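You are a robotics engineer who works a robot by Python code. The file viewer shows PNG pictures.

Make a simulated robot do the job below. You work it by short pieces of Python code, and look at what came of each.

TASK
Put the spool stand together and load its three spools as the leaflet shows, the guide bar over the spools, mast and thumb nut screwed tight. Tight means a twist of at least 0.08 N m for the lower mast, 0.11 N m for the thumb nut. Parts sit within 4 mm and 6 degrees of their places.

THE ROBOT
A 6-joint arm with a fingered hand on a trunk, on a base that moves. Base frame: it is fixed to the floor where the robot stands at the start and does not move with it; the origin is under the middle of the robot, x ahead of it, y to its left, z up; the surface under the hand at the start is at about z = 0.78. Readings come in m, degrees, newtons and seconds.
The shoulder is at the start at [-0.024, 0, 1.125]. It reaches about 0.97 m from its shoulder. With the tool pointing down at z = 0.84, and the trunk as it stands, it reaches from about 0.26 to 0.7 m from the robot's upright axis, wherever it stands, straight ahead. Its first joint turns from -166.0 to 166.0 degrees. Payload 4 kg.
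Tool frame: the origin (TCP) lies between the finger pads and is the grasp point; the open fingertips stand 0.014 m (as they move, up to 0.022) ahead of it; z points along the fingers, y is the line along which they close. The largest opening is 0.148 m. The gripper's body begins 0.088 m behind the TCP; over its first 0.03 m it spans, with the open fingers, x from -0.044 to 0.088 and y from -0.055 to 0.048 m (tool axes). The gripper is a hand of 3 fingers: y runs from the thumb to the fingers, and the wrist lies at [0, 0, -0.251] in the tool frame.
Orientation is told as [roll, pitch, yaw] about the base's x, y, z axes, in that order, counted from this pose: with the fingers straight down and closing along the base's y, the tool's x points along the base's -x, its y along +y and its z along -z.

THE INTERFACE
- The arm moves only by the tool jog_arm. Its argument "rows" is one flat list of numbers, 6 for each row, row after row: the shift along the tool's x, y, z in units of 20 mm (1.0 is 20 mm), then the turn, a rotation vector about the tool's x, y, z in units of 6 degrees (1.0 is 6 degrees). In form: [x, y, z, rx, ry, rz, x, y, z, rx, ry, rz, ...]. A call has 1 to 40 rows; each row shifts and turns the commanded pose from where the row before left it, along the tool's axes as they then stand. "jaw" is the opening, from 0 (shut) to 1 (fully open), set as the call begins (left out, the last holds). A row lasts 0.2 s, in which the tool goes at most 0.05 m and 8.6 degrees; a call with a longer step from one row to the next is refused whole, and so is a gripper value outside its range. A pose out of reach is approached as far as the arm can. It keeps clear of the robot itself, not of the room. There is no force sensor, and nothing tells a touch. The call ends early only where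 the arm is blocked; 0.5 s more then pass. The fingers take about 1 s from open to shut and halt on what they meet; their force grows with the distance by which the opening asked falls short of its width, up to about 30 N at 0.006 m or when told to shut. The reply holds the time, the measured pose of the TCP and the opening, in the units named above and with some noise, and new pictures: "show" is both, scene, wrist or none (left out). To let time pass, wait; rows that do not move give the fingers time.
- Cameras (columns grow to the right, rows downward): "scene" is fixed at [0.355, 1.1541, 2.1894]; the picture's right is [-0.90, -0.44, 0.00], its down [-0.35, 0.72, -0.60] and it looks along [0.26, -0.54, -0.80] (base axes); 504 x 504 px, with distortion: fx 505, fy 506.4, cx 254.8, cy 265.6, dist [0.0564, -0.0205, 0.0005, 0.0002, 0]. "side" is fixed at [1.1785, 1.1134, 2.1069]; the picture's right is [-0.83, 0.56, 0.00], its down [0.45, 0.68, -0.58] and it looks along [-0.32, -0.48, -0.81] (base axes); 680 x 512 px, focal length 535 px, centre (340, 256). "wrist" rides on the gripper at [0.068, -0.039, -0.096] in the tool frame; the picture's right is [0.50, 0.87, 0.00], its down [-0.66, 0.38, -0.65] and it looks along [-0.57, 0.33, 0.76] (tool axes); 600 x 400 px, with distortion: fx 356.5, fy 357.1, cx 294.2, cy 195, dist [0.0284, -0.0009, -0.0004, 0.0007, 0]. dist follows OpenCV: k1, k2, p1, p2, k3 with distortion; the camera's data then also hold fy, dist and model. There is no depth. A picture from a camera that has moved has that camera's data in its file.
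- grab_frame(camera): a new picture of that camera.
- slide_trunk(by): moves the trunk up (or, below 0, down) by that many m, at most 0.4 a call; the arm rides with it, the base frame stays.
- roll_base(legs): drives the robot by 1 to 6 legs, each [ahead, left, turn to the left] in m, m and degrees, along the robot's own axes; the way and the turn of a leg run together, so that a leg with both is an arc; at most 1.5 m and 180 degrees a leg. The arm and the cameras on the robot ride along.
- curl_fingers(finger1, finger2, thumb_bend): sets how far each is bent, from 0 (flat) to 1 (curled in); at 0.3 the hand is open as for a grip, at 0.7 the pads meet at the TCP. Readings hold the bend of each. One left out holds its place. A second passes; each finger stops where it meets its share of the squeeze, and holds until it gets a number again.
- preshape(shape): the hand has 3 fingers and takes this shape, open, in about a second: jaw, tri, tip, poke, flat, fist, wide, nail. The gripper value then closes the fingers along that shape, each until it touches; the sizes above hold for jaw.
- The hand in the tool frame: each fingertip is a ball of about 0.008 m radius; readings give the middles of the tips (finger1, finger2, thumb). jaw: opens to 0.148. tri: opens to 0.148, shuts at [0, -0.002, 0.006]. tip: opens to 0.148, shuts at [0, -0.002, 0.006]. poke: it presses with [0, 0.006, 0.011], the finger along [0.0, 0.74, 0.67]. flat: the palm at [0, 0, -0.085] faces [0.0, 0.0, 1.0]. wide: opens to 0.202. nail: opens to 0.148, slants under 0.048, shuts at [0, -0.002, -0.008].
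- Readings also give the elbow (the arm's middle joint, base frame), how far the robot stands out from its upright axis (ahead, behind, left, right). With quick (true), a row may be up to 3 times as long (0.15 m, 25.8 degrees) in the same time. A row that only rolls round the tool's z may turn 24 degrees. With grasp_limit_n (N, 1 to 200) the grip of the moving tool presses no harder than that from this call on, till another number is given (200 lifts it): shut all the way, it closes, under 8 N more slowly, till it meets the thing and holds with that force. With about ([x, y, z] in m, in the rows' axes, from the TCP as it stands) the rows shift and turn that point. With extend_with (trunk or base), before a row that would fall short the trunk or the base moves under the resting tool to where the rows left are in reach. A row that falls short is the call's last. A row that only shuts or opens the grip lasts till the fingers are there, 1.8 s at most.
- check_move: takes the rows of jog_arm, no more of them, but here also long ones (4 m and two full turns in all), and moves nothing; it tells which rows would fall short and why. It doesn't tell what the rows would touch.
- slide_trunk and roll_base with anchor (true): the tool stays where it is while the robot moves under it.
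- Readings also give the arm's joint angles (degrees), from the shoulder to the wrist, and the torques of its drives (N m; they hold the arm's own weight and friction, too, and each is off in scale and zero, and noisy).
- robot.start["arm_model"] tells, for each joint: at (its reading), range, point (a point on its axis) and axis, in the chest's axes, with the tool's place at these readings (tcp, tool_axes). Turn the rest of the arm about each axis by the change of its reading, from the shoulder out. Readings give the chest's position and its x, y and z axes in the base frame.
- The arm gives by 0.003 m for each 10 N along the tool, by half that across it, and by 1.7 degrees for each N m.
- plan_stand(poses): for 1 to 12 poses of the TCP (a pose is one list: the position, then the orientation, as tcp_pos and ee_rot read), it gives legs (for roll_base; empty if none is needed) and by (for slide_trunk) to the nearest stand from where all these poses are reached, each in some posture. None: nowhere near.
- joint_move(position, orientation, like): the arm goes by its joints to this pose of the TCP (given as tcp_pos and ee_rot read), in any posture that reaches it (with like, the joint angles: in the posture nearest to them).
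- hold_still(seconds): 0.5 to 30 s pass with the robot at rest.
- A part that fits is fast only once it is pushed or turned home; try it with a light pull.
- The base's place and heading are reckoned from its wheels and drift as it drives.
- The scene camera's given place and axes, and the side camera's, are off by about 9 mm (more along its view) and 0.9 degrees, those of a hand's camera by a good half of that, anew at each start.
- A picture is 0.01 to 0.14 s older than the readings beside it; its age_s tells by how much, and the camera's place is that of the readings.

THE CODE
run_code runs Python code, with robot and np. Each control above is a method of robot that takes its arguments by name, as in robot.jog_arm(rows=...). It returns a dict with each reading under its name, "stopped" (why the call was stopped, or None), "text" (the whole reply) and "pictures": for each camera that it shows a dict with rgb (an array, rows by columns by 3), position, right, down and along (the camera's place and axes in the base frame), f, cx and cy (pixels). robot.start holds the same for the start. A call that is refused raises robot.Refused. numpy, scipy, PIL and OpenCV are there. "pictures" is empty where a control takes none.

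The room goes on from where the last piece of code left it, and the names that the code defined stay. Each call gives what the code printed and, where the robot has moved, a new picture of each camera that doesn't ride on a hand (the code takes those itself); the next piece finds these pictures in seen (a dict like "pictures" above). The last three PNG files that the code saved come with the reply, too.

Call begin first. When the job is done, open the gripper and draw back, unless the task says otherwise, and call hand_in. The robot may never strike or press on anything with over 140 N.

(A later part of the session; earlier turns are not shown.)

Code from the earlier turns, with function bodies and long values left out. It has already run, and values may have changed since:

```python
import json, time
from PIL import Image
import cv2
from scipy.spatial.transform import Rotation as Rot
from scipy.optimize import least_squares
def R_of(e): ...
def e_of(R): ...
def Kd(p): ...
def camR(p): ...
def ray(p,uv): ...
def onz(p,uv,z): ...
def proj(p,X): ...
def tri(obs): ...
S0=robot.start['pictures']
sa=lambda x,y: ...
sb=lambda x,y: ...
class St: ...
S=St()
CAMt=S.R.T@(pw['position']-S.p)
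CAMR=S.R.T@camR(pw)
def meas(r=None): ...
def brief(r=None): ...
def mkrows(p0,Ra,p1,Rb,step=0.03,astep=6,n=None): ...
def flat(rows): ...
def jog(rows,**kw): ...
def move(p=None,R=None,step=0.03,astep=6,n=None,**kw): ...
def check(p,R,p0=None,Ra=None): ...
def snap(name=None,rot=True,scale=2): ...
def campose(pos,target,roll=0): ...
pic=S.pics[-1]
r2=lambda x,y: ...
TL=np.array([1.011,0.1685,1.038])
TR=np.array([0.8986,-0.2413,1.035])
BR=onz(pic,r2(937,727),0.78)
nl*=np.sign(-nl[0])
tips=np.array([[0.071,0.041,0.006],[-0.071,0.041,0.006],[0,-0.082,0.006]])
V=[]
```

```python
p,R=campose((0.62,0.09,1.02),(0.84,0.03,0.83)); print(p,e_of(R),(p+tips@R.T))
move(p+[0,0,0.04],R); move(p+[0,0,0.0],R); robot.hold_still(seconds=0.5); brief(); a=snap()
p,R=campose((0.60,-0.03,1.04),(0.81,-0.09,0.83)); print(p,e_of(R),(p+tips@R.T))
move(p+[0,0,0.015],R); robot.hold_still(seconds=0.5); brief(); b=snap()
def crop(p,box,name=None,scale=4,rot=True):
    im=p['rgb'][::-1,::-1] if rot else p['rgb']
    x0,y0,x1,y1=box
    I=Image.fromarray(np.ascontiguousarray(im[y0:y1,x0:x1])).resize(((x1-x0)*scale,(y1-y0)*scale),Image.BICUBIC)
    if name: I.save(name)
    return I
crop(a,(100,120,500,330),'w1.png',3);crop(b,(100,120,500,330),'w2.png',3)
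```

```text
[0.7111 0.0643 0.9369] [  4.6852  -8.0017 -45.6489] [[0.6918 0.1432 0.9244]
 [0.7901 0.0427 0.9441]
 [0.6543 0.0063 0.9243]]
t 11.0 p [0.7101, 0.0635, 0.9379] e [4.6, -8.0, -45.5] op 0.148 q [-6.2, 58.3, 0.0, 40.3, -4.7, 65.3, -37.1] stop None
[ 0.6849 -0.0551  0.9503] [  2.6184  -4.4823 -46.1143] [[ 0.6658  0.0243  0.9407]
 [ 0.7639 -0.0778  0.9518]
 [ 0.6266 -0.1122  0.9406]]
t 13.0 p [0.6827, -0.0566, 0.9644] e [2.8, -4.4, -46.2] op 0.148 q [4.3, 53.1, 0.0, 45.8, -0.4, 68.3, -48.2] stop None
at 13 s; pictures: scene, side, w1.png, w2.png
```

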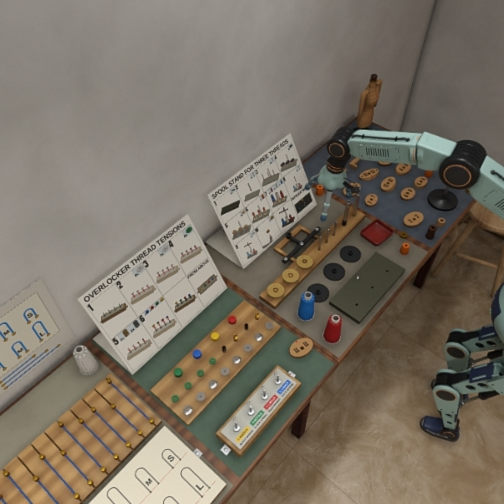

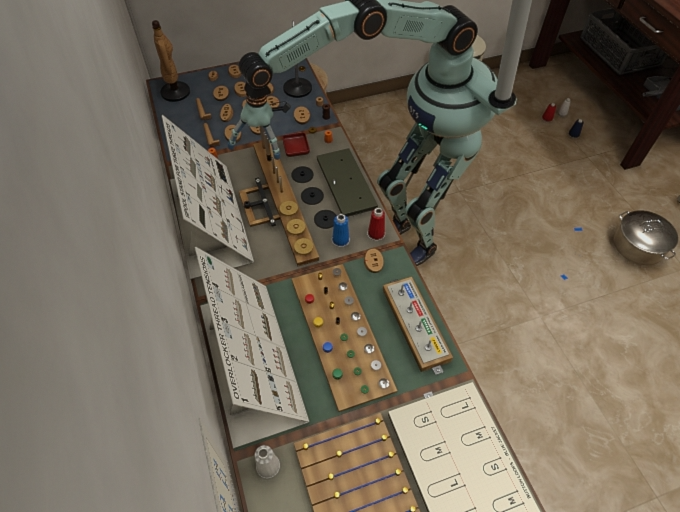

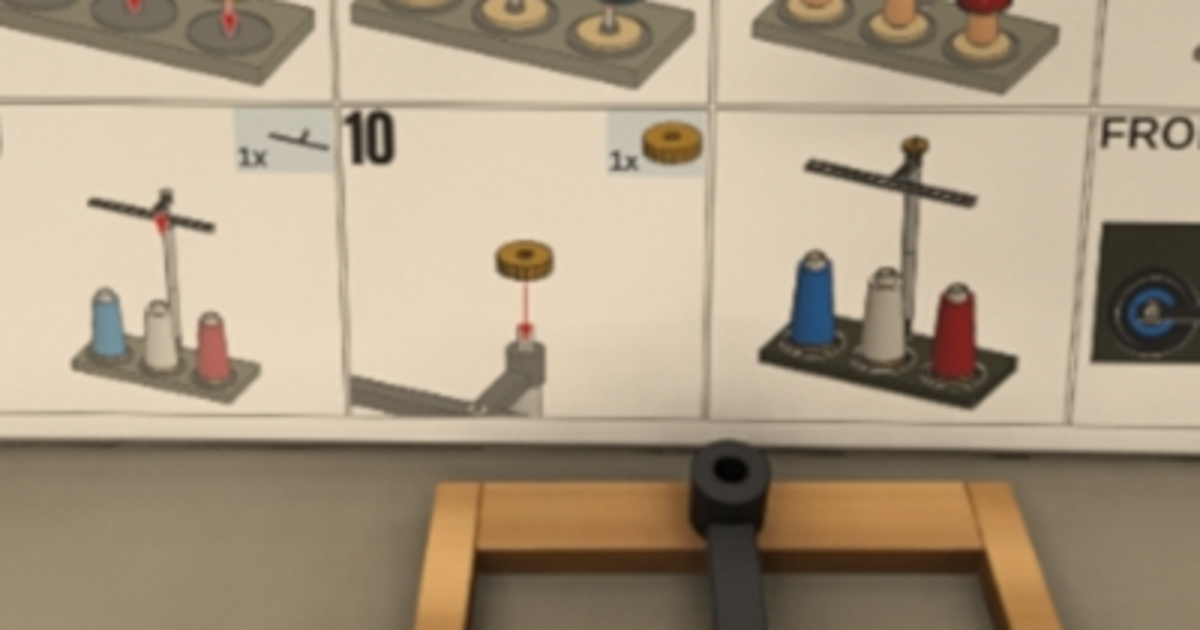

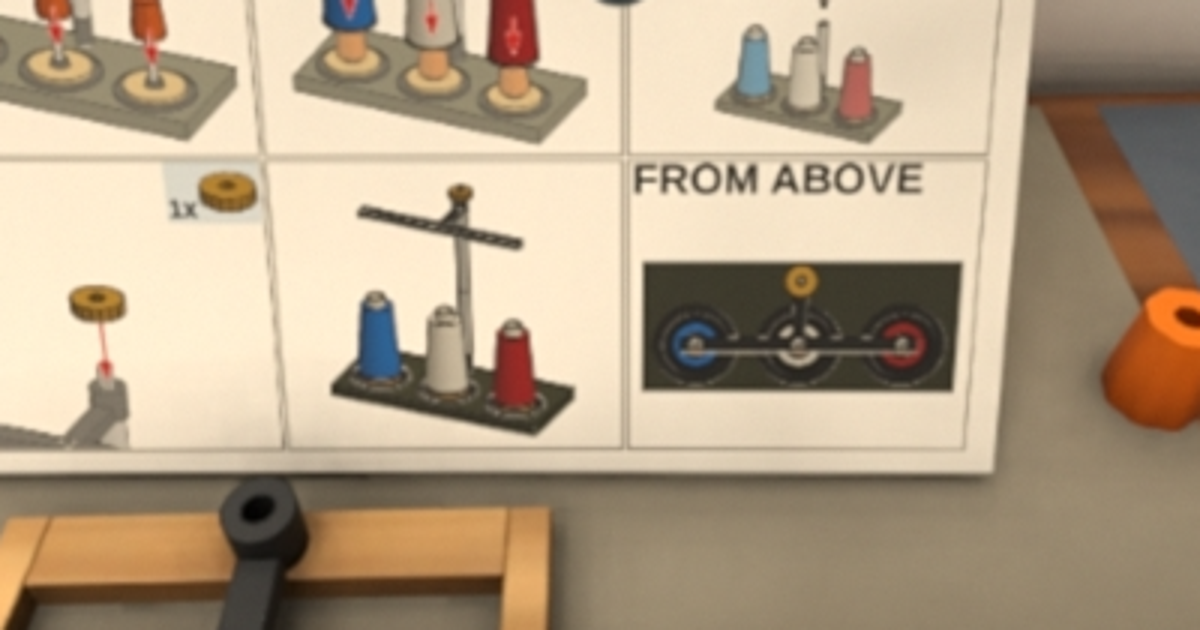

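```python
move(S.p+[0,0,0.07]); move((0.42,0.05,1.03),(0,0,-45)); brief()
P=[];E=[];C=[]
t0=time.time()
for i in range(8):
    r=robot.hold_still(seconds=0.5); P.append(r['tcp_pos']);E.append(r['ee_rot'])
    g=robot.grab_frame(camera='wrist'); C.append(g['pictures']['wrist']['position'])
    g=robot.grab_frame(camera='wrist'); C.append(g['pictures']['wrist']['position'])
print(time.time()-t0)
print(np.array(P));print(np.array(E));print(np.array(C)); print(g.keys()); print(r['text'])
snap('w.png')
```

```text
t 16.9 p [0.4186, 0.0481, 1.0316] e [-0.2, -0.2, -45.4] op 0.148 q [-6.8, 10.7, 0.0, 110.5, -1.6, 51.2, -36.9] stop None
10.874490976333618
[[0.4191 0.0479 1.0317]
 [0.4191 0.048  1.0317]
 [0.419  0.0479 1.0317]
 [0.419  0.048  1.0317]
 [0.419  0.048  1.0317]
 [0.419  0.048  1.0317]
 [0.419  0.048  1.0317]
 [0.419  0.048  1.0317]]
[[ -0.3  -0.2 -45.3]
 [ -0.3  -0.2 -45.3]
 [ -0.3  -0.2 -45.3]
 [ -0.3  -0.2 -45.3]
 [ -0.3  -0.2 -45.3]
 [ -0.3  -0.2 -45.3]
 [ -0.3  -0.2 -45.3]
 [ -0.3  -0.2 -45.3]]
[[0.3437 0.0688 1.1284]
 [0.3437 0.0688 1.1284]
 [0.3437 0.0688 1.1284]
 [0.3437 0.0688 1.1284]
 [0.3437 0.0688 1.1284]
 [0.3437 0.0688 1.1284]
 [0.3437 0.0688 1.1284]
 [0.3437 0.0688 1.1284]
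 [0.3437 0.0688 1.1284]
 [0.3437 0.0688 1.1284]
 [0.3437 0.0688 1.1284]
 [0.3437 0.0688 1.1284]
 [0.3437 0.0688 1.1284]
 [0.3437 0.0688 1.1284]
 [0.3437 0.0688 1.1284]
 [0.3437 0.0688 1.1284]]
dict_keys(['stopped', 'text', 'taken', 'pictures'])
t: 20.9
tcp_pos: [0.419, 0.048, 1.0317]
ee_rot: [-0.3, -0.2, -45.3]
opening: 0.148
shape: jaw
bend: [0.3, 0.3, 0.3]
fingertips: [[0.0709, 0.0408, 0.0066], [-0.0708, 0.0414, 0.0058], [0.0004, -0.0814, 0.0067]]
joint angles: [-6.8, 10.9, 0.0, 110.3, -1.5, 51.4, -37.1]
joint torques: [0.2, -15.68, 0.31, -6.49, -0.02, 0.02, 0.0]
elbow: [0.1283, 0.0151, 1.467]
trunk travel left (down, up): [-0.275, 0.042]
robot x, y, heading: [-0.0004, 0.0007, -0.2]
stands out: [0.51, 0.278, 0.354, 0.26]
chest position: [-0.0546, 0.0009, 1.1294]
chest axes: [[0.9912, 0.0, -0.1322], [0.0, 1.0, 0.0], [0.1322, 0.0, 0.9912]]
at 21 s; pictures: scene, side, w.png
```

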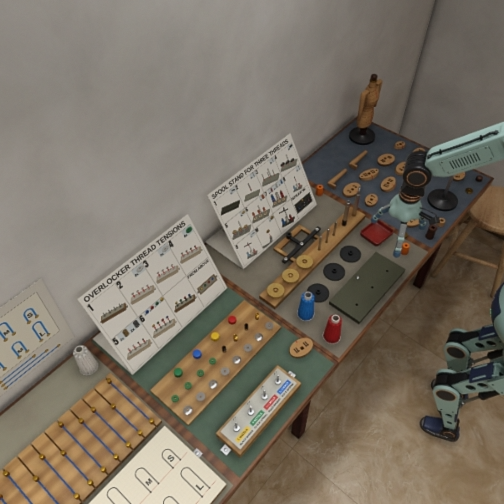

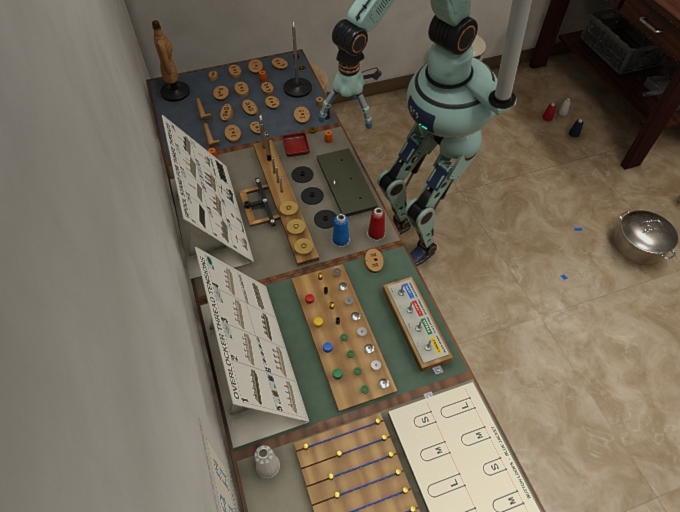

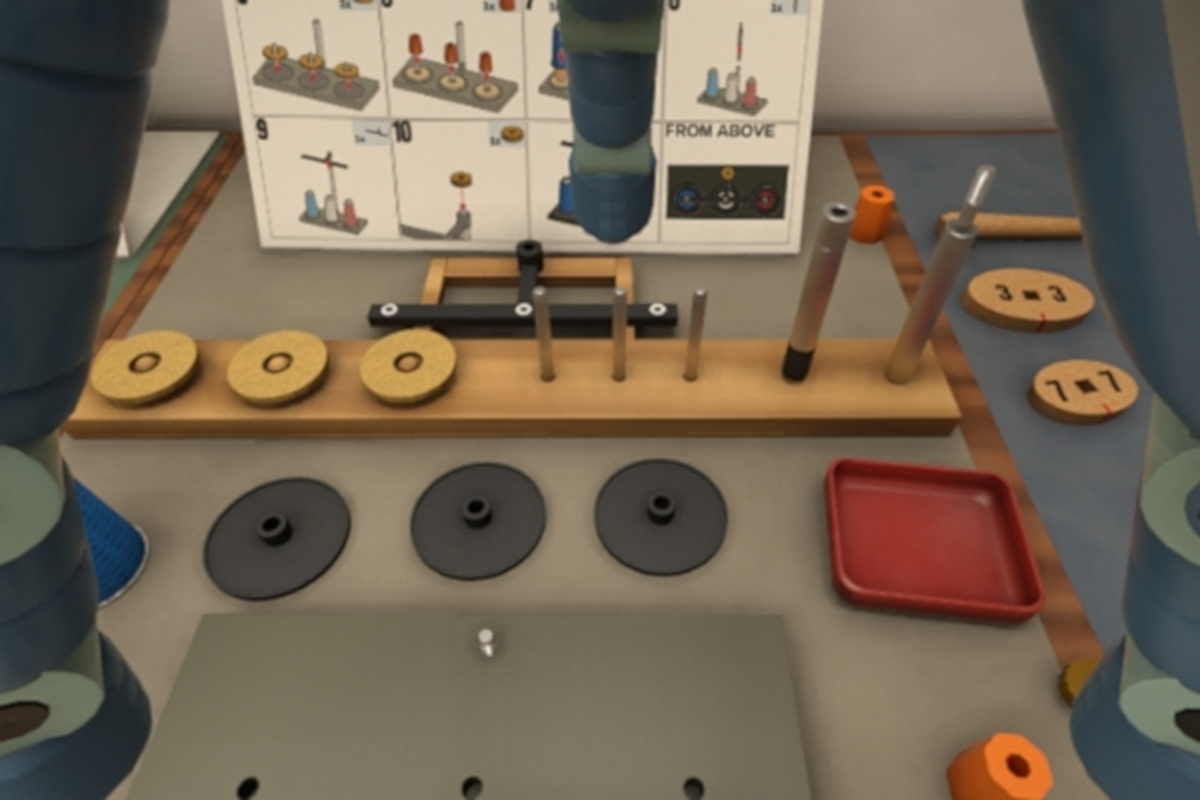

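```python
def settle(t=0.5):
    S.last=robot.hold_still(seconds=t); return S.last
def look(target,yaw,z,tilt=(0,0),ang=28):
    # tool near vertical; the target lies ang degrees off vertical from the camera
    R=R_of((tilt[0],tilt[1],yaw)); d=(R@CAMR)[:,2].copy(); d[2]=0; d/=np.linalg.norm(d)
    cz=z+0.097; c=np.array([target[0],target[1],cz])-d*(cz-target[2])*np.tan(np.radians(ang))
    return c-R@CAMt,R
def turn_to(p,R,**kw):
    return move(p,R,**kw)
cal=[]
T=(0.48,0.07,0.79)
for yaw,z,tl,ang in [(-45,1.0,(0,0),25),(0,0.98,(0,0),28),(55,1.0,(0,0),25),(10,1.0,(8,14),15),(-50,0.97,(-10,15),12),(-100,1.0,(0,0),28),(-150,1.0,(0,0),25),(-200,1.0,(0,0),20)]:
    p,R=look(T,yaw,z,tl,ang)
    print(p,yaw,check(p,R).split('\n')[0])
    move(p,R,astep=8); settle(); brief(); cal.append(snap())
def sheet(ps,name,cols=2,scale=1,rot=True):
    ims=[Image.fromarray(np.ascontiguousarray(p['rgb'][::-1,::-1] if rot else p['rgb'])) if isinstance(p,dict) else p for p in ps]
    w,h=ims[0].size; rows=(len(ims)+cols-1)//cols
    M=Image.new('RGB',(w*cols,h*rows))
    for i,im in enumerate(ims): M.paste(im,((i%cols)*w,(i//cols)*h))
    if scale!=1: M=M.resize((int(M.width*scale),int(M.height*scale)),Image.LANCZOS)
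    M.save(name)
sheet(cal[:4],'w1.png');sheet(cal[4:],'w2.png')
```

```text
[0.4188 0.0855 0.9997] -45 every row is in reach
t 22.3 p [0.4187, 0.0848, 1.0004] e [-0.3, -0.2, -45.3] op 0.148 q [-11.6, 14.2, 0.0, 111.4, -2.4, 47.2, -31.5] stop None
[0.4176 0.033  0.9797] 0 every row is in reach
t 24.5 p [0.4162, 0.0348, 0.9792] e [0.1, 0.0, 0.2] op 0.148 q [-4.5, 15.0, 0.0, 114.4, -0.7, 43.1, -85.2] stop None
[0.4754 0.0071 0.9997] 55 every row is in reach
t 26.7 p [0.4743, 0.0052, 1.0015] e [0.2, 0.3, 55.0] op 0.148 q [-0.9, 19.8, 0.0, 101.4, -0.4, 51.4, -143.7] stop None
[0.4729 0.0595 0.992 ] 10 every row is in reach
t 28.9 p [0.4717, 0.059, 0.9931] e [8.1, 14.0, 10.0] op 0.148 q [-3.6, 29.8, 0.0, 87.5, 6.4, 70.2, -98.3] stop None
[0.4679 0.0736 0.9498] -50 every row is in reach
t 31.4 p [0.468, 0.0731, 0.9503] e [-10.0, 14.7, -50.0] op 0.148 q [-5.5, 34.2, 0.0, 87.7, 5.9, 67.3, -38.8] stop None
[0.4507 0.1479 0.9997] -100 every row is in reach
t 33.7 p [0.4488, 0.1463, 0.9991] e [0.3, 0.1, -100.2] op 0.148 q [-18.0, 19.8, 0.0, 102.6, -3.1, 50.2, 29.9] stop None
[0.5108 0.1251 0.9997] -150 every row is in reach
t 35.9 p [0.5088, 0.1244, 0.9997] e [0.1, -0.2, -150.1] op 0.148 q [-13.7, 26.9, 0.0, 90.0, -2.2, 55.9, 74.9] stop None
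[0.5111 0.0763 0.9997] -200 every row is in reach
t 38.3 p [0.5086, 0.0752, 0.9984] e [0.1, 0.1, 160.1] op 0.148 q [-8.6, 25.2, 0.0, 92.7, -1.5, 54.6, 119.3] stop None
at 38 s; pictures: scene, side, w1.png, w2.png
```

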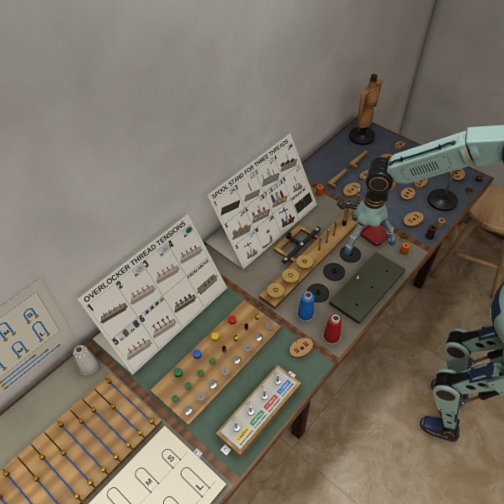

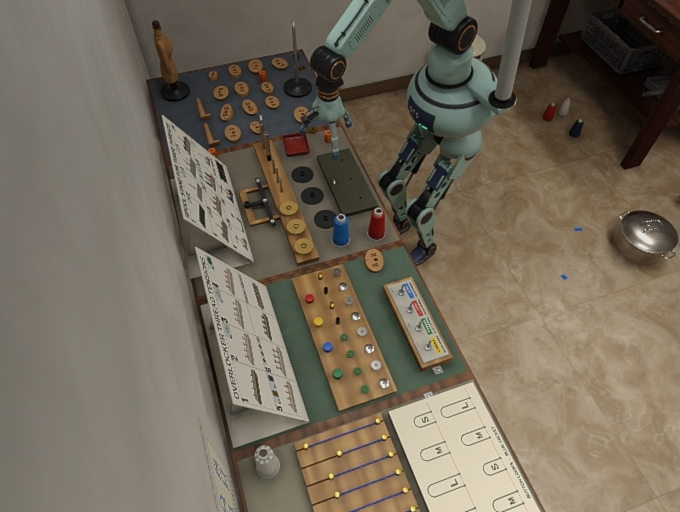

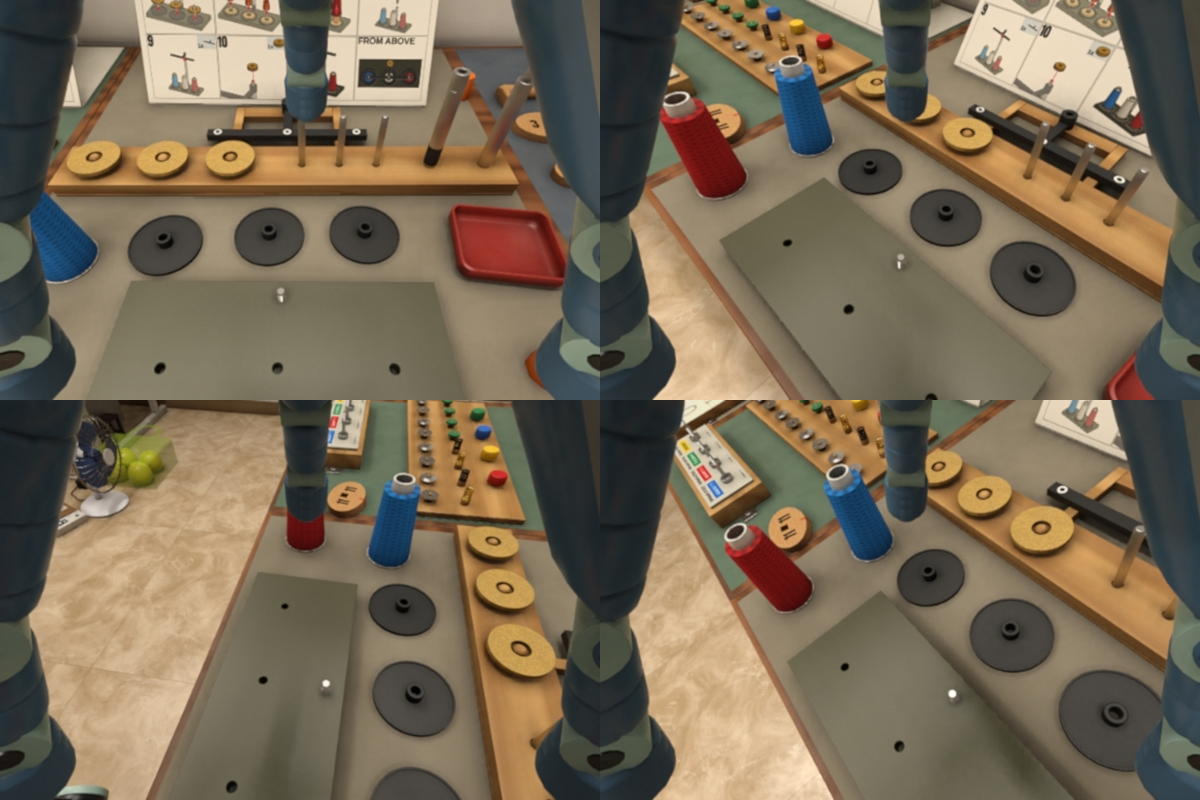

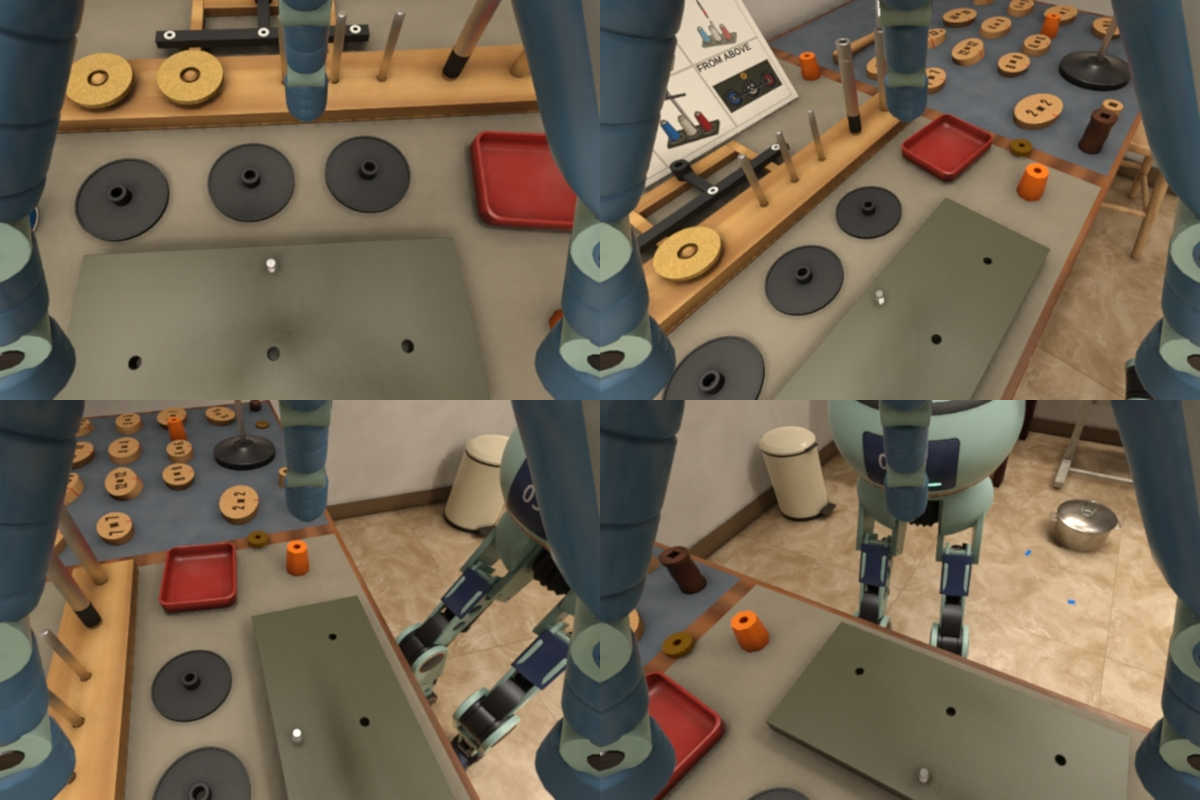

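```python
rr=lambda x,y:(599-(x%600),399-(y%400))
man={ # hL = left hole (y+), hM, hR ; disc hub tops dL,dM,dR ; stud top
0:dict(hL=(159.5,368),hM=(277,368),hR=(394,369),dL=(164,238),dM=(268,230),dR=(364,228),st=(280,291)),
1:dict(hL=(787,242.5),hM=(848,309),dL=(869,165),dM=(945,212),dR=(1035,271),st=(900,258)),
2:dict(hL=(284,605.5),hM=(262.5,680),hR=(231,786),dL=(403,603),dM=(415,691),st=(325.5,684)),
3:dict(hL=(844,666),hM=(899,746),dL=(929,572),dM=(1010,629),dR=(1116,713),st=(952,693)),
4:dict(hL=(134,362),hM=(273,353.5),hR=(407,346),dL=(118,193),dM=(250,176),dR=(369,167),st=(270.5,263)),
5:dict(hM=(936,339),hR=(987,260.5),dL=(710,380),dM=(803,273),dR=(868,207),st=(879,295)),
6:dict(hM=(364.5,721.5),hR=(332,636),dR=(190,679),dM=(199,793),st=(296,733)),
7:dict(hL=(1060,759.5),hM=(950.5,711),hR=(859,671),st=(923,772))}
names=['hL','hM','hR','dL','dM','dR','st']
for p in S.pics:
    print(p['id'],p['tcp'][1].T@(p['position']-p['tcp'][0]),Rot.from_matrix(CAMR.T@p['tcp'][1].T@camR(p)).as_rotvec(degrees=True))
def withcam(p,he,dp=None):
    # the given camera pose corrected by he (shift and turn, in camera axes)
    q=dict(p); Rc=camR(p); pos=np.array(p['position'])+Rc@he[:3]; Rc=Rc@Rot.from_rotvec(he[3:6]).as_matrix()
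    if dp is not None:
        pos=pos+dp[:3]; Rc=Rot.from_rotvec(dp[3:]).as_matrix()@Rc
    q['position']=pos;q['right'],q['down'],q['along']=Rc.T; return q
X0=np.array([tri([(cal[i],rr(*man[i][n])) for i in man if n in man[i]])[0] for n in names])
def res(x):
    he=x[:6];X=x[6:].reshape(-1,3);o=[]
    for i in man:
        q=withcam(cal[i],he)
        for n,uv in man[i].items(): o+=list(proj(q,X[names.index(n)])[0]-rr(*uv))
    return np.array(o)
x0=np.r_[np.zeros(6),X0.ravel()]
print('before',res(x0).std())
f=least_squares(res,x0,x_scale=0.001); print(f.fun.std(),f.x[:3],np.degrees(f.x[3:6]));print(f.x[6:].reshape(-1,3))
HE=f.x[:6].copy(); XX=dict(zip(names,f.x[6:].reshape(-1,3)))
```

```text
0 [ 0.0686 -0.0401 -0.0977] [-0.0666  0.309   0.1881]
1 [ 0.0688 -0.0406 -0.0985] [0.043  0.1481 0.1112]
2 [ 0.0675 -0.0393 -0.0985] [ 0.1087 -0.0287  0.0517]
3 [ 0.0677 -0.04   -0.0955] [0.0229 0.0029 0.0483]
4 [ 0.0682 -0.0375 -0.0974] [ 0.0306 -0.0489 -0.1862]
5 [ 0.067  -0.0391 -0.0969] [ 0.2495  0.0843 -0.0173]
6 [ 0.0689 -0.0398 -0.0973] [0.1769 0.0006 0.1063]
7 [ 0.0684 -0.0393 -0.0974] [ 0.0721 -0.0264  0.1303]
8 [ 0.0676 -0.0372 -0.0976] [ 0.1334 -0.2667  0.03  ]
9 [ 0.0683 -0.0387 -0.0968] [ 0.258  -0.0469  0.1115]
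10 [ 0.0683 -0.0401 -0.096 ] [ 0.1612 -0.0966 -0.0005]
11 [ 0.0682 -0.0398 -0.0979] [ 0.1613 -0.0393 -0.2116]
12 [ 0.0689 -0.0396 -0.0982] [ 0.1496  0.0823 -0.0407]
13 [ 0.0666 -0.0394 -0.0981] [ 0.0448 -0.0668 -0.0557]
before 1.8036136427214393
0.6783780185248673 [-0.0018  0.0059  0.0019] [-0.116   0.547   0.2565]
[[ 0.4638  0.1924  0.8011]
 [ 0.439   0.1032  0.8003]
 [ 0.4142  0.0137  0.8004]
 [ 0.5992  0.1909  0.792 ]
 [ 0.5813  0.0826  0.791 ]
 [ 0.5571 -0.0187  0.7905]
 [ 0.4966  0.0872  0.8123]]
at 38 s; pictures: none, as the robot has not moved
```

```python
from scipy.ndimage import map_coordinates, gaussian_filter
def gray(p,w=(0.33,0.34,0.33)): return p['rgb'].astype(float)@np.array(w)
def edge_along(G,pts,nrm,span=3.0,pol=0,minmag=3):
    ts=np.arange(-span,span+0.01,0.25); out=[];ok=[];mags=[]
    for a,n in zip(pts,nrm):
        xy=a[None]+ts[:,None]*n[None]
        if xy.min()<1 or xy[:,0].max()>G.shape[1]-2 or xy[:,1].max()>G.shape[0]-2: out.append(a);ok.append(False);mags.append(0);continue
        tn=np.array([-n[1],n[0]])
        v=sum(map_coordinates(G,[(xy+k*tn)[:,1],(xy+k*tn)[:,0]],order=1) for k in(-0.7,0,0.7))/3
        g=np.gradient(gaussian_filter(v,2,mode='nearest'))*4
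        g=np.abs(g) if pol==0 else g*pol
        i=int(np.argmax(g))
        if i<1 or i>len(ts)-2 or g[i]<minmag: out.append(a);ok.append(False);mags.append(0);continue
        d=0.5*(g[i-1]-g[i+1])/(g[i-1]-2*g[i]+g[i+1]-1e-9)
        out.append(a+(ts[i]+d*0.25)*n);ok.append(True);mags.append(g[i])
    return np.array(out),np.array(ok)
def circ(c,r,n=36,ax=None):
    t=np.arange(n)*2*np.pi/n
    if ax is None: u,v=np.array([1.,0,0]),np.array([0,1.,0])
    else:
        ax=np.array(ax,float);ax/=np.linalg.norm(ax);u=np.cross(ax,[0.3,0.9,0.1]);u/=np.linalg.norm(u);v=np.cross(ax,u)
    return np.array(c)+r*(np.cos(t)[:,None]*u+np.sin(t)[:,None]*v)
def circ_edges(q,c,r,n=36,span=3,pol=0,G=None,minmag=3,ax=None):
    G=gray(q) if G is None else G
    uv=proj(q,circ(c,r,n,ax)); tn=np.roll(uv,-1,0)-np.roll(uv,1,0); nr=np.c_[tn[:,1],-tn[:,0]];nr/=np.linalg.norm(nr,axis=1)[:,None]
    if np.mean(np.sum(nr*(uv-uv.mean(0)),1))<0: nr=-nr
    e,ok=edge_along(G,uv,nr,span,pol,minmag); return e,nr,ok
def rays(p,uv):
    K,d=Kd(p); n=cv2.undistortPoints(np.array(uv,float).reshape(-1,1,2),K,d)[:,0]
    v=np.c_[n,np.ones(len(n))]@camR(p).T; return v/np.linalg.norm(v,axis=1)[:,None]
def onzs(p,uv,z):
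    v=rays(p,uv);o=np.array(p['position']); return o+v*((z-o[2])/v[:,2])[:,None]
# finger mask for the open jaw
from PIL import ImageDraw
M=Image.new('L',(600,400),0);d=ImageDraw.Draw(M)
d.polygon([(0,0),(90,0),(64,150),(50,230),(56,310),(82,345),(75,400),(0,400)],fill=255);d.polygon([(505,0),(530,100),(570,190),(555,250),(555,315),(530,350),(540,400),(600,400),(600,0)],fill=255);d.rectangle([274,0,338,127],fill=255)
FM=np.array(M)[::-1,::-1]>0
def free(uv):
    u=np.clip(np.round(uv).astype(int),0,[599,399]); return ~FM[u[:,1],u[:,0]]
feat={'hL':[XX['hL'],0.0036],'hM':[XX['hM'],0.0036],'hR':[XX['hR'],0.0036]}
for n in('dL','dM','dR'): feat[n]=[XX[n]-[0,0,0.009],0.035]
fn=list(feat)
def bundle(cal,feat,HE,DP,span,sig=(0.0005,0.0015)):
    fn=list(feat);obs=[]
    for i,p in enumerate(cal):
        q=withcam(p,HE,DP[i])
        for k,n in enumerate(fn):
            c,r=feat[n]
            if (c-q['position'])@q['along']<0.05: continue
            N=16 if r<0.01 else 40
            e,nr,ok=circ_edges(q,c,r,N,span if r>0.01 else min(span,2.5),pol=1); ok&=free(e)
            if ok.sum()>N*0.4: obs.append((i,k,N,e,nr,ok))
    def res(x):
        he=x[:6];F=x[6:6+4*len(fn)].reshape(-1,4);D=x[6+4*len(fn):].reshape(-1,6);o=[]
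        Q=[withcam(p,he,D[i]) for i,p in enumerate(cal)]
        for i,k,N,e,nr,ok in obs: o.append(np.sum((proj(Q[i],circ(F[k,:3],F[k,3],N))-e)*nr,1)[ok]/0.7)
        o.append((D/np.r_[[sig[0]]*3,[sig[1]]*3]).ravel()); return np.concatenate(o)
    x0=np.r_[HE,np.concatenate([np.r_[feat[n][0],feat[n][1]] for n in fn]),np.ravel(DP)]
    f=least_squares(res,x0,x_scale=0.001,loss='soft_l1',max_nfev=15); x=f.x
    F=x[6:6+4*len(fn)].reshape(-1,4)
    return x[:6],{n:[F[k,:3],F[k,3]] for k,n in enumerate(fn)},x[6+4*len(fn):].reshape(-1,6),f.fun[:-6*len(cal)].std()*0.7
DP=np.zeros((8,6));he=HE.copy()
for span in(6,3,2):
    he,feat,DP,s=bundle(cal,feat,he,DP,span); print(s,he[:3],np.degrees(he[3:]))
for n in feat: print(n,feat[n])
print(np.c_[DP[:,:3]*1000,np.degrees(DP[:,3:])].round(2))
```

```text
0.29577200980144935 [-0.0012  0.0068  0.0038] [ 0.2176  0.5252 -0.0502]
0.292467806416091 [-0.0009  0.0067  0.0034] [0.1689 0.4507 0.0262]
0.29092814840908326 [-0.0009  0.0067  0.0034] [0.168  0.4501 0.0261]
hL [array([0.4635, 0.1924, 0.7996]), np.float64(0.003995446390741122)]
hM [array([0.4389, 0.1031, 0.7999]), np.float64(0.004109258763031083)]
hR [array([0.4145, 0.0138, 0.7999]), np.float64(0.004063874689132165)]
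dL [array([0.5993, 0.1921, 0.7804]), np.float64(0.03906336955966805)]
dM [array([0.5809, 0.0831, 0.7811]), np.float64(0.038832238995992224)]
dR [array([ 0.5567, -0.018 ,  0.781 ]), np.float64(0.03889117244859017)]
[[ 0.58  0.24  0.02  0.   -0.    0.12]
 [ 0.13 -0.71 -0.21 -0.03  0.09 -0.07]
 [-0.13 -0.07  0.14  0.01  0.16 -0.01]
 [-0.26 -0.24  0.4   0.03  0.02 -0.1 ]
 [ 0.23  0.12  0.   -0.01 -0.    0.  ]
 [ 0.03  0.35  0.12 -0.02  0.01  0.08]
 [-0.28 -0.14 -0.79  0.05  0.2   0.08]
 [-0.14  0.22  0.04  0.01  0.03 -0.09]]
at 38 s; pictures: none, as the robot has not moved
```

```python
HE=he.copy()
he2,feat2,DP2,s=bundle(cal,feat,he,DP,2,sig=(0.002,0.0015)); print(s,he2[:3],np.degrees(he2[3:]))
print(np.c_[DP2[:,:3]*1000,np.degrees(DP2[:,3:])].round(2))
allp=S.pics[5:]
CT=np.mean([p['tcp'][1].T@(p['position']-p['tcp'][0]) for p in S.pics],0)
CR=Rot.from_matrix([p['tcp'][1].T@camR(p) for p in S.pics]).mean().as_matrix(); print(CT,CR.T)
CTn=np.array([0.068,-0.039,-0.096])
for i,p in enumerate(cal):
    Rg=camR(p)@CR.T; pg=p['position']-Rg@CT
    print(i,'cam-cmd',((pg-p['cmd'][0])*1000).round(1),'tcp-cmd',((p['tcp'][0]-p['cmd'][0])*1000).round(1),'rot cam-cmd',Rot.from_matrix(Rg@p['cmd'][1].T).as_rotvec(degrees=True).round(2),'tcp-cmd',Rot.from_matrix(p['tcp'][1]@p['cmd'][1].T).as_rotvec(degrees=True).round(2))
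```

```text
0.2910122112760439 [-0.0013  0.007   0.0027] [0.1595 0.5254 0.0377]
[[ 0.87  0.5   0.2  -0.03  0.03  0.08]
 [ 0.23 -1.13 -0.25  0.02  0.09 -0.05]
 [-0.36 -0.27  0.31  0.02  0.09 -0.01]
 [-0.38 -0.3   0.67  0.04  0.01 -0.1 ]
 [ 0.4   0.3  -0.   -0.03  0.02 -0.  ]
 [ 0.31  0.61  0.1  -0.04  0.03  0.05]
 [-0.95 -0.26 -1.34  0.03  0.08  0.1 ]
 [-0.13  0.45  0.11 -0.01  0.01 -0.05]]
[ 0.0681 -0.0393 -0.0974] [[ 0.5008  0.8656  0.    ]
 [-0.655   0.379  -0.6537]
 [-0.5659  0.3274  0.7567]]
0 cam-cmd [-1.1 -0.4  0.5] tcp-cmd [-0.1 -0.7  0.7] rot cam-cmd [-0.28  0.12 -0.37] tcp-cmd [-0.35  0.07 -0.3 ]
1 cam-cmd [-1.7  1.8 -0.5] tcp-cmd [-1.4  1.8 -0.5] rot cam-cmd [ 0.16 -0.01  0.1 ] tcp-cmd [0.1 0.  0.2]
2 cam-cmd [-1.9 -0.4  1.9] tcp-cmd [-1.1 -1.9  1.8] rot cam-cmd [-0.17  0.14 -0.18] tcp-cmd [-0.13  0.34 -0.  ]
3 cam-cmd [-1.8 -0.1  0.5] tcp-cmd [-1.2 -0.5  1.1] rot cam-cmd [-0.    0.16 -0.09] tcp-cmd [ 0.1   0.02 -0.02]
4 cam-cmd [-1.1 -0.9 -0.7] tcp-cmd [ 0.1 -0.5  0.5] rot cam-cmd [-0.31 -0.11 -0.02] tcp-cmd [-0.23 -0.19  0.  ]
5 cam-cmd [-2.5 -1.3 -0.2] tcp-cmd [-1.9 -1.6 -0.6] rot cam-cmd [ 0.03 -0.13 -0.05] tcp-cmd [ 0.05 -0.31 -0.2 ]
6 cam-cmd [-1.2 -0.   0.7] tcp-cmd [-2.  -0.7  0. ] rot cam-cmd [-0.16  0.08 -0.  ] tcp-cmd [-0.19  0.12 -0.1 ]
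7 cam-cmd [-4.  -0.4 -0.6] tcp-cmd [-2.5 -1.1 -1.3] rot cam-cmd [-0.04  0.02  0.11] tcp-cmd [-0.13 -0.06  0.1 ]
at 38 s; pictures: none, as the robot has not moved
```

```python
move((0.47,0.07,1.03),(0,0,-120),astep=8); move((0.45,0.05,1.03),(0,0,-45),astep=8)
Z=[[0]*6]
ims=[]
for sh in ['jaw','tri','tip','nail']:
    S.last=robot.preshape(shape=sh)
    for j in [1,0.6,0.4,0.25,0.15,0.08,0.04,0]:
        r=jog(Z*2,jaw=j); print(sh,j,r['opening'],r['bend'],r['fingertips'])
        if j in(0.25,0.04): ims.append(snap())
sheet(ims[:4],'w1.png');sheet(ims[4:],'w2.png')
```

```text
jaw 1 0.148 [0.3, 0.3, 0.3] [[0.0709, 0.0408, 0.0066], [-0.0708, 0.0414, 0.0058], [0.0004, -0.0814, 0.0067]]
jaw 0.6 0.0877 [0.46, 0.46, 0.47] [[0.0454, 0.0252, 0.0061], [-0.0446, 0.0262, 0.006], [0.0002, -0.0516, 0.0064]]
jaw 0.4 0.0582 [0.55, 0.55, 0.54] [[0.0319, 0.0184, 0.0067], [-0.0318, 0.0183, 0.0064], [0.0001, -0.0368, 0.0063]]
jaw 0.25 0.0355 [0.61, 0.61, 0.6] [[0.0218, 0.0122, 0.0066], [-0.0224, 0.0131, 0.0061], [0.0004, -0.0261, 0.0057]]
jaw 0.15 0.0223 [0.65, 0.65, 0.64] [[0.0164, 0.0082, 0.0047], [-0.0159, 0.0087, 0.0053], [-0.0001, -0.019, 0.0062]]
jaw 0.08 0.0114 [0.68, 0.68, 0.67] [[0.0116, 0.007, 0.0054], [-0.0103, 0.006, 0.0055], [0.0001, -0.0129, 0.006]]
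jaw 0.04 0.0054 [0.69, 0.69, 0.68] [[0.0093, 0.0045, 0.0057], [-0.0096, 0.0046, 0.0062], [0.0004, -0.0102, 0.006]]
jaw 0 0.0001 [0.71, 0.71, 0.7] [[0.0047, 0.0047, 0.006], [-0.0049, 0.0034, 0.0047], [-0.0001, -0.0047, 0.0048]]
tri 1 0.1477 [0.3, 0.3, 0.3] [[0.0715, 0.0412, 0.0062], [-0.0704, 0.0411, 0.0054], [0.0001, -0.0833, 0.0064]]
tri 0.6 0.0877 [0.47, 0.46, 0.46] [[0.0439, 0.0256, 0.0061], [-0.0452, 0.0268, 0.0059], [-0.0003, -0.0525, 0.006]]
tri 0.4 0.059 [0.54, 0.54, 0.54] [[0.0325, 0.019, 0.0062], [-0.0329, 0.0187, 0.0046], [0.0003, -0.0367, 0.0054]]
tri 0.25 0.0363 [0.6, 0.61, 0.6] [[0.0217, 0.0134, 0.0058], [-0.0226, 0.0132, 0.0048], [0.0001, -0.0274, 0.006]]
tri 0.15 0.023 [0.64, 0.64, 0.64] [[0.0161, 0.0093, 0.0062], [-0.0161, 0.0087, 0.0062], [-0.0005, -0.0188, 0.0062]]
tri 0.08 0.0108 [0.69, 0.69, 0.67] [[0.009, 0.0043, 0.0054], [-0.0094, 0.004, 0.0053], [0.0002, -0.0122, 0.0049]]
tri 0.04 0.0064 [0.71, 0.71, 0.68] [[0.0065, 0.0036, 0.0036], [-0.0054, 0.0026, 0.0051], [0.0002, -0.0092, 0.0052]]
tri 0 0.0 [0.71, 0.71, 0.7] [[0.0051, 0.0037, 0.0054], [-0.0047, 0.0027, 0.0058], [0.0005, -0.0055, 0.0049]]
tip 1 0.1479 [0.3, 0.3, 0.3] [[0.0712, 0.0408, 0.0067], [-0.0711, 0.0415, 0.0068], [-0.0006, -0.0831, 0.0059]]
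tip 0.6 0.0894 [0.46, 0.46, 0.46] [[0.0451, 0.0257, 0.006], [-0.045, 0.0258, 0.0065], [-0.0006, -0.0537, 0.0065]]
tip 0.4 0.0584 [0.54, 0.54, 0.54] [[0.0322, 0.0185, 0.006], [-0.0323, 0.0192, 0.0063], [-0.0003, -0.0381, 0.0066]]
tip 0.25 0.0364 [0.61, 0.61, 0.6] [[0.022, 0.0122, 0.006], [-0.0217, 0.0126, 0.0066], [0.0007, -0.0254, 0.0064]]
tip 0.15 0.0227 [0.66, 0.66, 0.64] [[0.0141, 0.0086, 0.0054], [-0.0142, 0.0076, 0.0048], [0.0003, -0.018, 0.0052]]
tip 0.08 0.0106 [0.67, 0.67, 0.67] [[0.0123, 0.0075, 0.0057], [-0.0118, 0.0064, 0.0067], [0.0007, -0.0142, 0.0061]]
tip 0.04 0.0052 [0.69, 0.69, 0.68] [[0.0088, 0.0048, 0.0061], [-0.0095, 0.0046, 0.0057], [-0.0009, -0.0116, 0.0063]]
tip 0 0.0 [0.71, 0.71, 0.7] [[0.005, 0.0027, 0.0058], [-0.0054, 0.003, 0.0058], [-0.0008, -0.0047, 0.0054]]
nail 1 0.1479 [0.3, 0.3, 0.3] [[0.0717, 0.0407, 0.0061], [-0.0707, 0.0405, 0.0066], [-0.0005, -0.0829, 0.0058]]
nail 0.6 0.0872 [0.46, 0.47, 0.46] [[0.0453, 0.026, 0.0062], [-0.045, 0.0266, 0.0062], [0.0001, -0.0525, 0.0058]]
nail 0.4 0.0543 [0.57, 0.57, 0.42] [[0.0314, 0.0187, -0.0018], [-0.0305, 0.0183, -0.0034], [0.0, -0.037, -0.0017]]
nail 0.25 0.036 [0.65, 0.65, 0.53] [[0.022, 0.0126, -0.0078], [-0.0226, 0.0133, -0.0083], [0.0001, -0.0267, -0.0084]]
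nail 0.15 0.0205 [0.7, 0.7, 0.57] [[0.015, 0.0089, -0.0074], [-0.0153, 0.0092, -0.0077], [0.0002, -0.0187, -0.0077]]
nail 0.08 0.0115 [0.73, 0.72, 0.6] [[0.0109, 0.0057, -0.0089], [-0.0128, 0.0067, -0.0097], [0.0005, -0.014, -0.0083]]
nail 0.04 0.0048 [0.74, 0.74, 0.62] [[0.0074, 0.0055, -0.0092], [-0.008, 0.0051, -0.0078], [0.0001, -0.0097, -0.0082]]
nail 0 0.0 [0.75, 0.75, 0.84] [[0.0065, 0.003, -0.009], [-0.0055, 0.0031, -0.0085], [0.0006, -0.0052, -0.0099]]
at 87 s; pictures: scene, side, w1.png, w2.png
```

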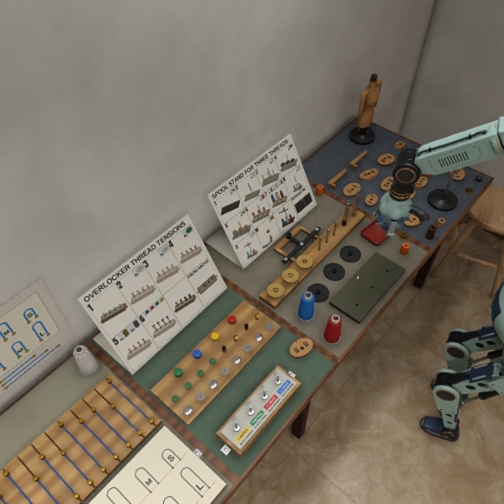

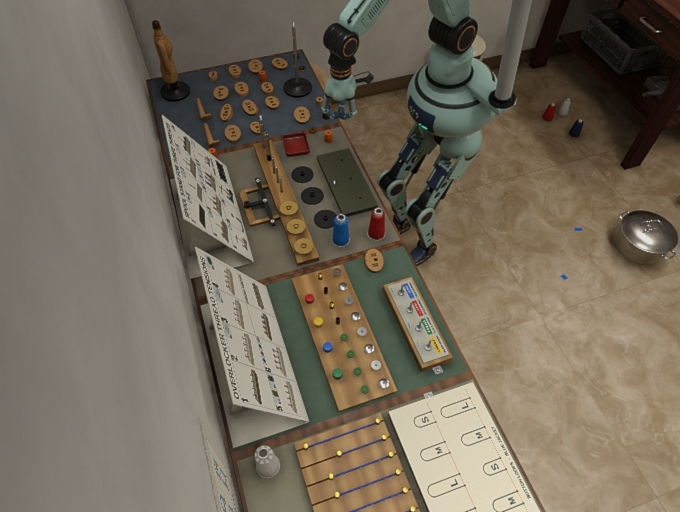

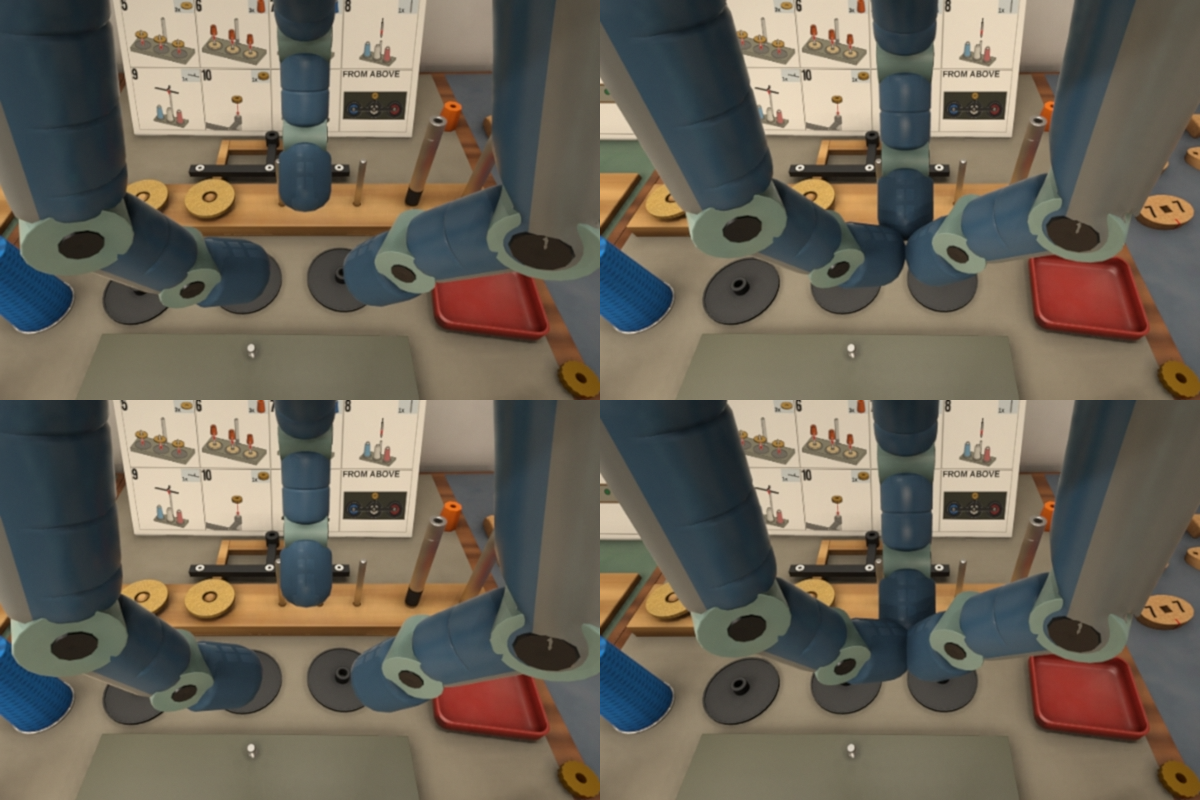

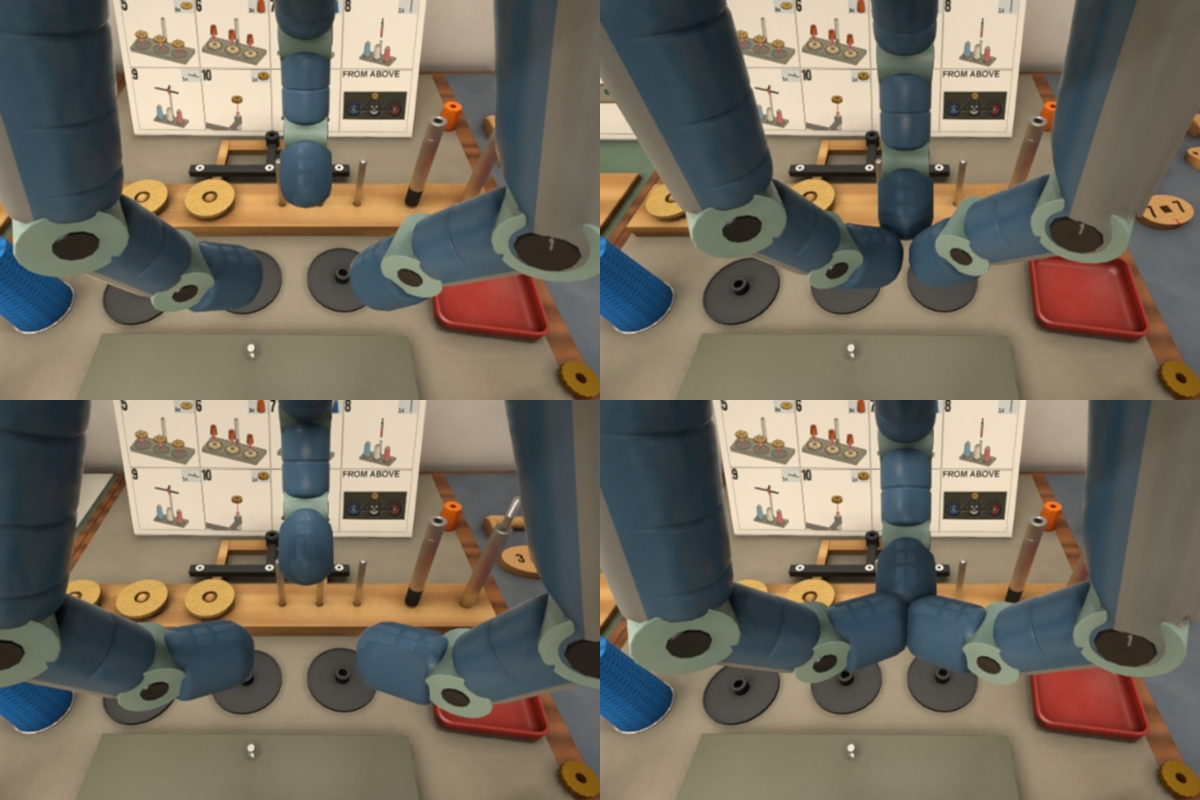

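```python
CAMt2=CT+CR@HE[:3]; CAMR2=CR@Rot.from_rotvec(HE[3:]).as_matrix(); print(CAMt2,CAMR2.T)
TC=dict(S.pics[-1]); TC['position']=CAMt2; TC['right'],TC['down'],TC['along']=CAMR2.T
def onplane(p,uv,n,d):
    o,v=ray(p,uv); return o+v*(d-o@n)/(v@n)
e1=np.array([0.866,0.5,0]);n1=np.array([0.5,-0.866,0])
for lab,pts_,off in [('jaw.25',[(80,243),(192,289)],0.010),('jaw.04',[(142,229),(238,269)],0.010),('nail.25',[(0,256),(155,292)],0.01),('open',[(8,360)],0.01)]:
    for uv in pts_:
        X=onplane(TC,rr(*uv),n1,off); print(lab,'r',round(X@e1,4),'z',round(X[2],4))
for lab,pts_ in [('jaw.25 outline',[(268,265),(262,295),(240,305),(255,245),(200,235),(130,180),(20,240),(125,100),(0,100)])]:
    for uv in pts_:
        X=onplane(TC,rr(*uv),n1,0); print(lab,uv,'r',round(X@e1,4),'z',round(X[2],4))
print(599-proj(TC,[[0,0,0],[0,0,.006],[0,0,.03],[0,0,.06],[0,0,.12],[0,0,-.03],[0.022,0.0125,.006],[0,-.026,.006],[-0.022,0.0125,.006]])-[0,200])
S.last=robot.preshape(shape='jaw')
def cpic(p):
    # corrected camera: mean of the given camera pose and the TCP reading
    Rg=camR(p)@CR.T; pg=p['position']-Rg@CT
    pt,Rt=p['tcp']; R=Rot.from_matrix([Rg,Rt]).mean().as_matrix(); P=(pg+pt)/2
    q=dict(p); q['position']=P+R@CAMt2; q['right'],q['down'],q['along']=(R@CAMR2).T; q['P']=P;q['R']=R; return q
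sv=[]
for T,yaw,z,ang in [((0.62,-0.09,0.85),-45,1.0,40),((0.62,-0.09,0.85),-100,1.0,40),((0.62,-0.09,0.85),10,1.02,40),((0.68,0.12,0.8),-45,0.96,35)]:
    p,R=look(T,yaw,z,(0,0),ang)
    print(p,yaw,check(p,R).split('\n')[0])
    move(p,R,astep=8); settle(); brief(); sv.append(snap())
sheet(sv,'w1.png',scale=1.5)
```

```text
[ 0.0613 -0.0364 -0.0992] [[ 0.5049  0.8631 -0.0062]
 [-0.6569  0.3796 -0.6515]
 [-0.56    0.333   0.7586]]
jaw.25 r 0.0519 z -0.0458
jaw.25 r 0.039 z -0.0156
jaw.04 r 0.042 z -0.0433
jaw.04 r 0.0265 z -0.0149
nail.25 r 0.062 z -0.0496
nail.25 r 0.0465 z -0.0215
open r 0.0763 z -0.0213
jaw.25 outline (268, 265) r 0.0148 z 0.0073
jaw.25 outline (262, 295) r 0.0189 z 0.0254
jaw.25 outline (240, 305) r 0.0277 z 0.0245
jaw.25 outline (255, 245) r 0.0179 z -0.0072
jaw.25 outline (200, 235) r 0.0319 z -0.0222
jaw.25 outline (130, 180) r 0.0406 z -0.0473
jaw.25 outline (20, 240) r 0.0628 z -0.0422
jaw.25 outline (125, 100) r 0.0353 z -0.0641
jaw.25 outline (0, 100) r 0.0508 z -0.069
[[305.2452 235.002 ]
 [305.333  244.9503]
 [305.6265 278.5277]
 [305.9006 310.3264]
 [306.2687 353.7581]
 [304.6767 171.5906]
 [239.097  277.298 ]
 [373.524  278.0761]
 [306.0708 192.1886]]
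[ 0.4969 -0.058   0.9997] -45 every row is in reach
t 90.0 p [0.4946, -0.0603, 0.9987] e [0.2, 0.0, -44.8] op 0.148 q [6.9, 23.2, 0.0, 96.3, 1.3, 52.9, -52.9] stop None
[0.5756 0.0292 0.9997] -100 every row is in reach
t 92.2 p [0.574, 0.0302, 0.9998] e [-0.1, 0.0, -100.1] op 0.148 q [-3.0, 33.9, 0.0, 76.8, -0.5, 61.7, 13.3] stop None
[ 0.5103 -0.1833  1.0197] 10 every row is in reach
t 96.0 p [0.5079, -0.1832, 1.0219] e [0.1, 0.1, 10.1] op 0.148 q [19.7, 27.6, 0.0, 85.0, 3.0, 60.2, -121.2] stop None
[0.5833 0.145  0.9597] -45 every row is in reach
t 99.4 p [0.5813, 0.1461, 0.9566] e [-0.1, 0.1, -44.9] op 0.148 q [-13.9, 40.9, 0.0, 71.6, -2.0, 60.3, -30.3] stop None
at 99 s; pictures: scene, side, w1.png
```

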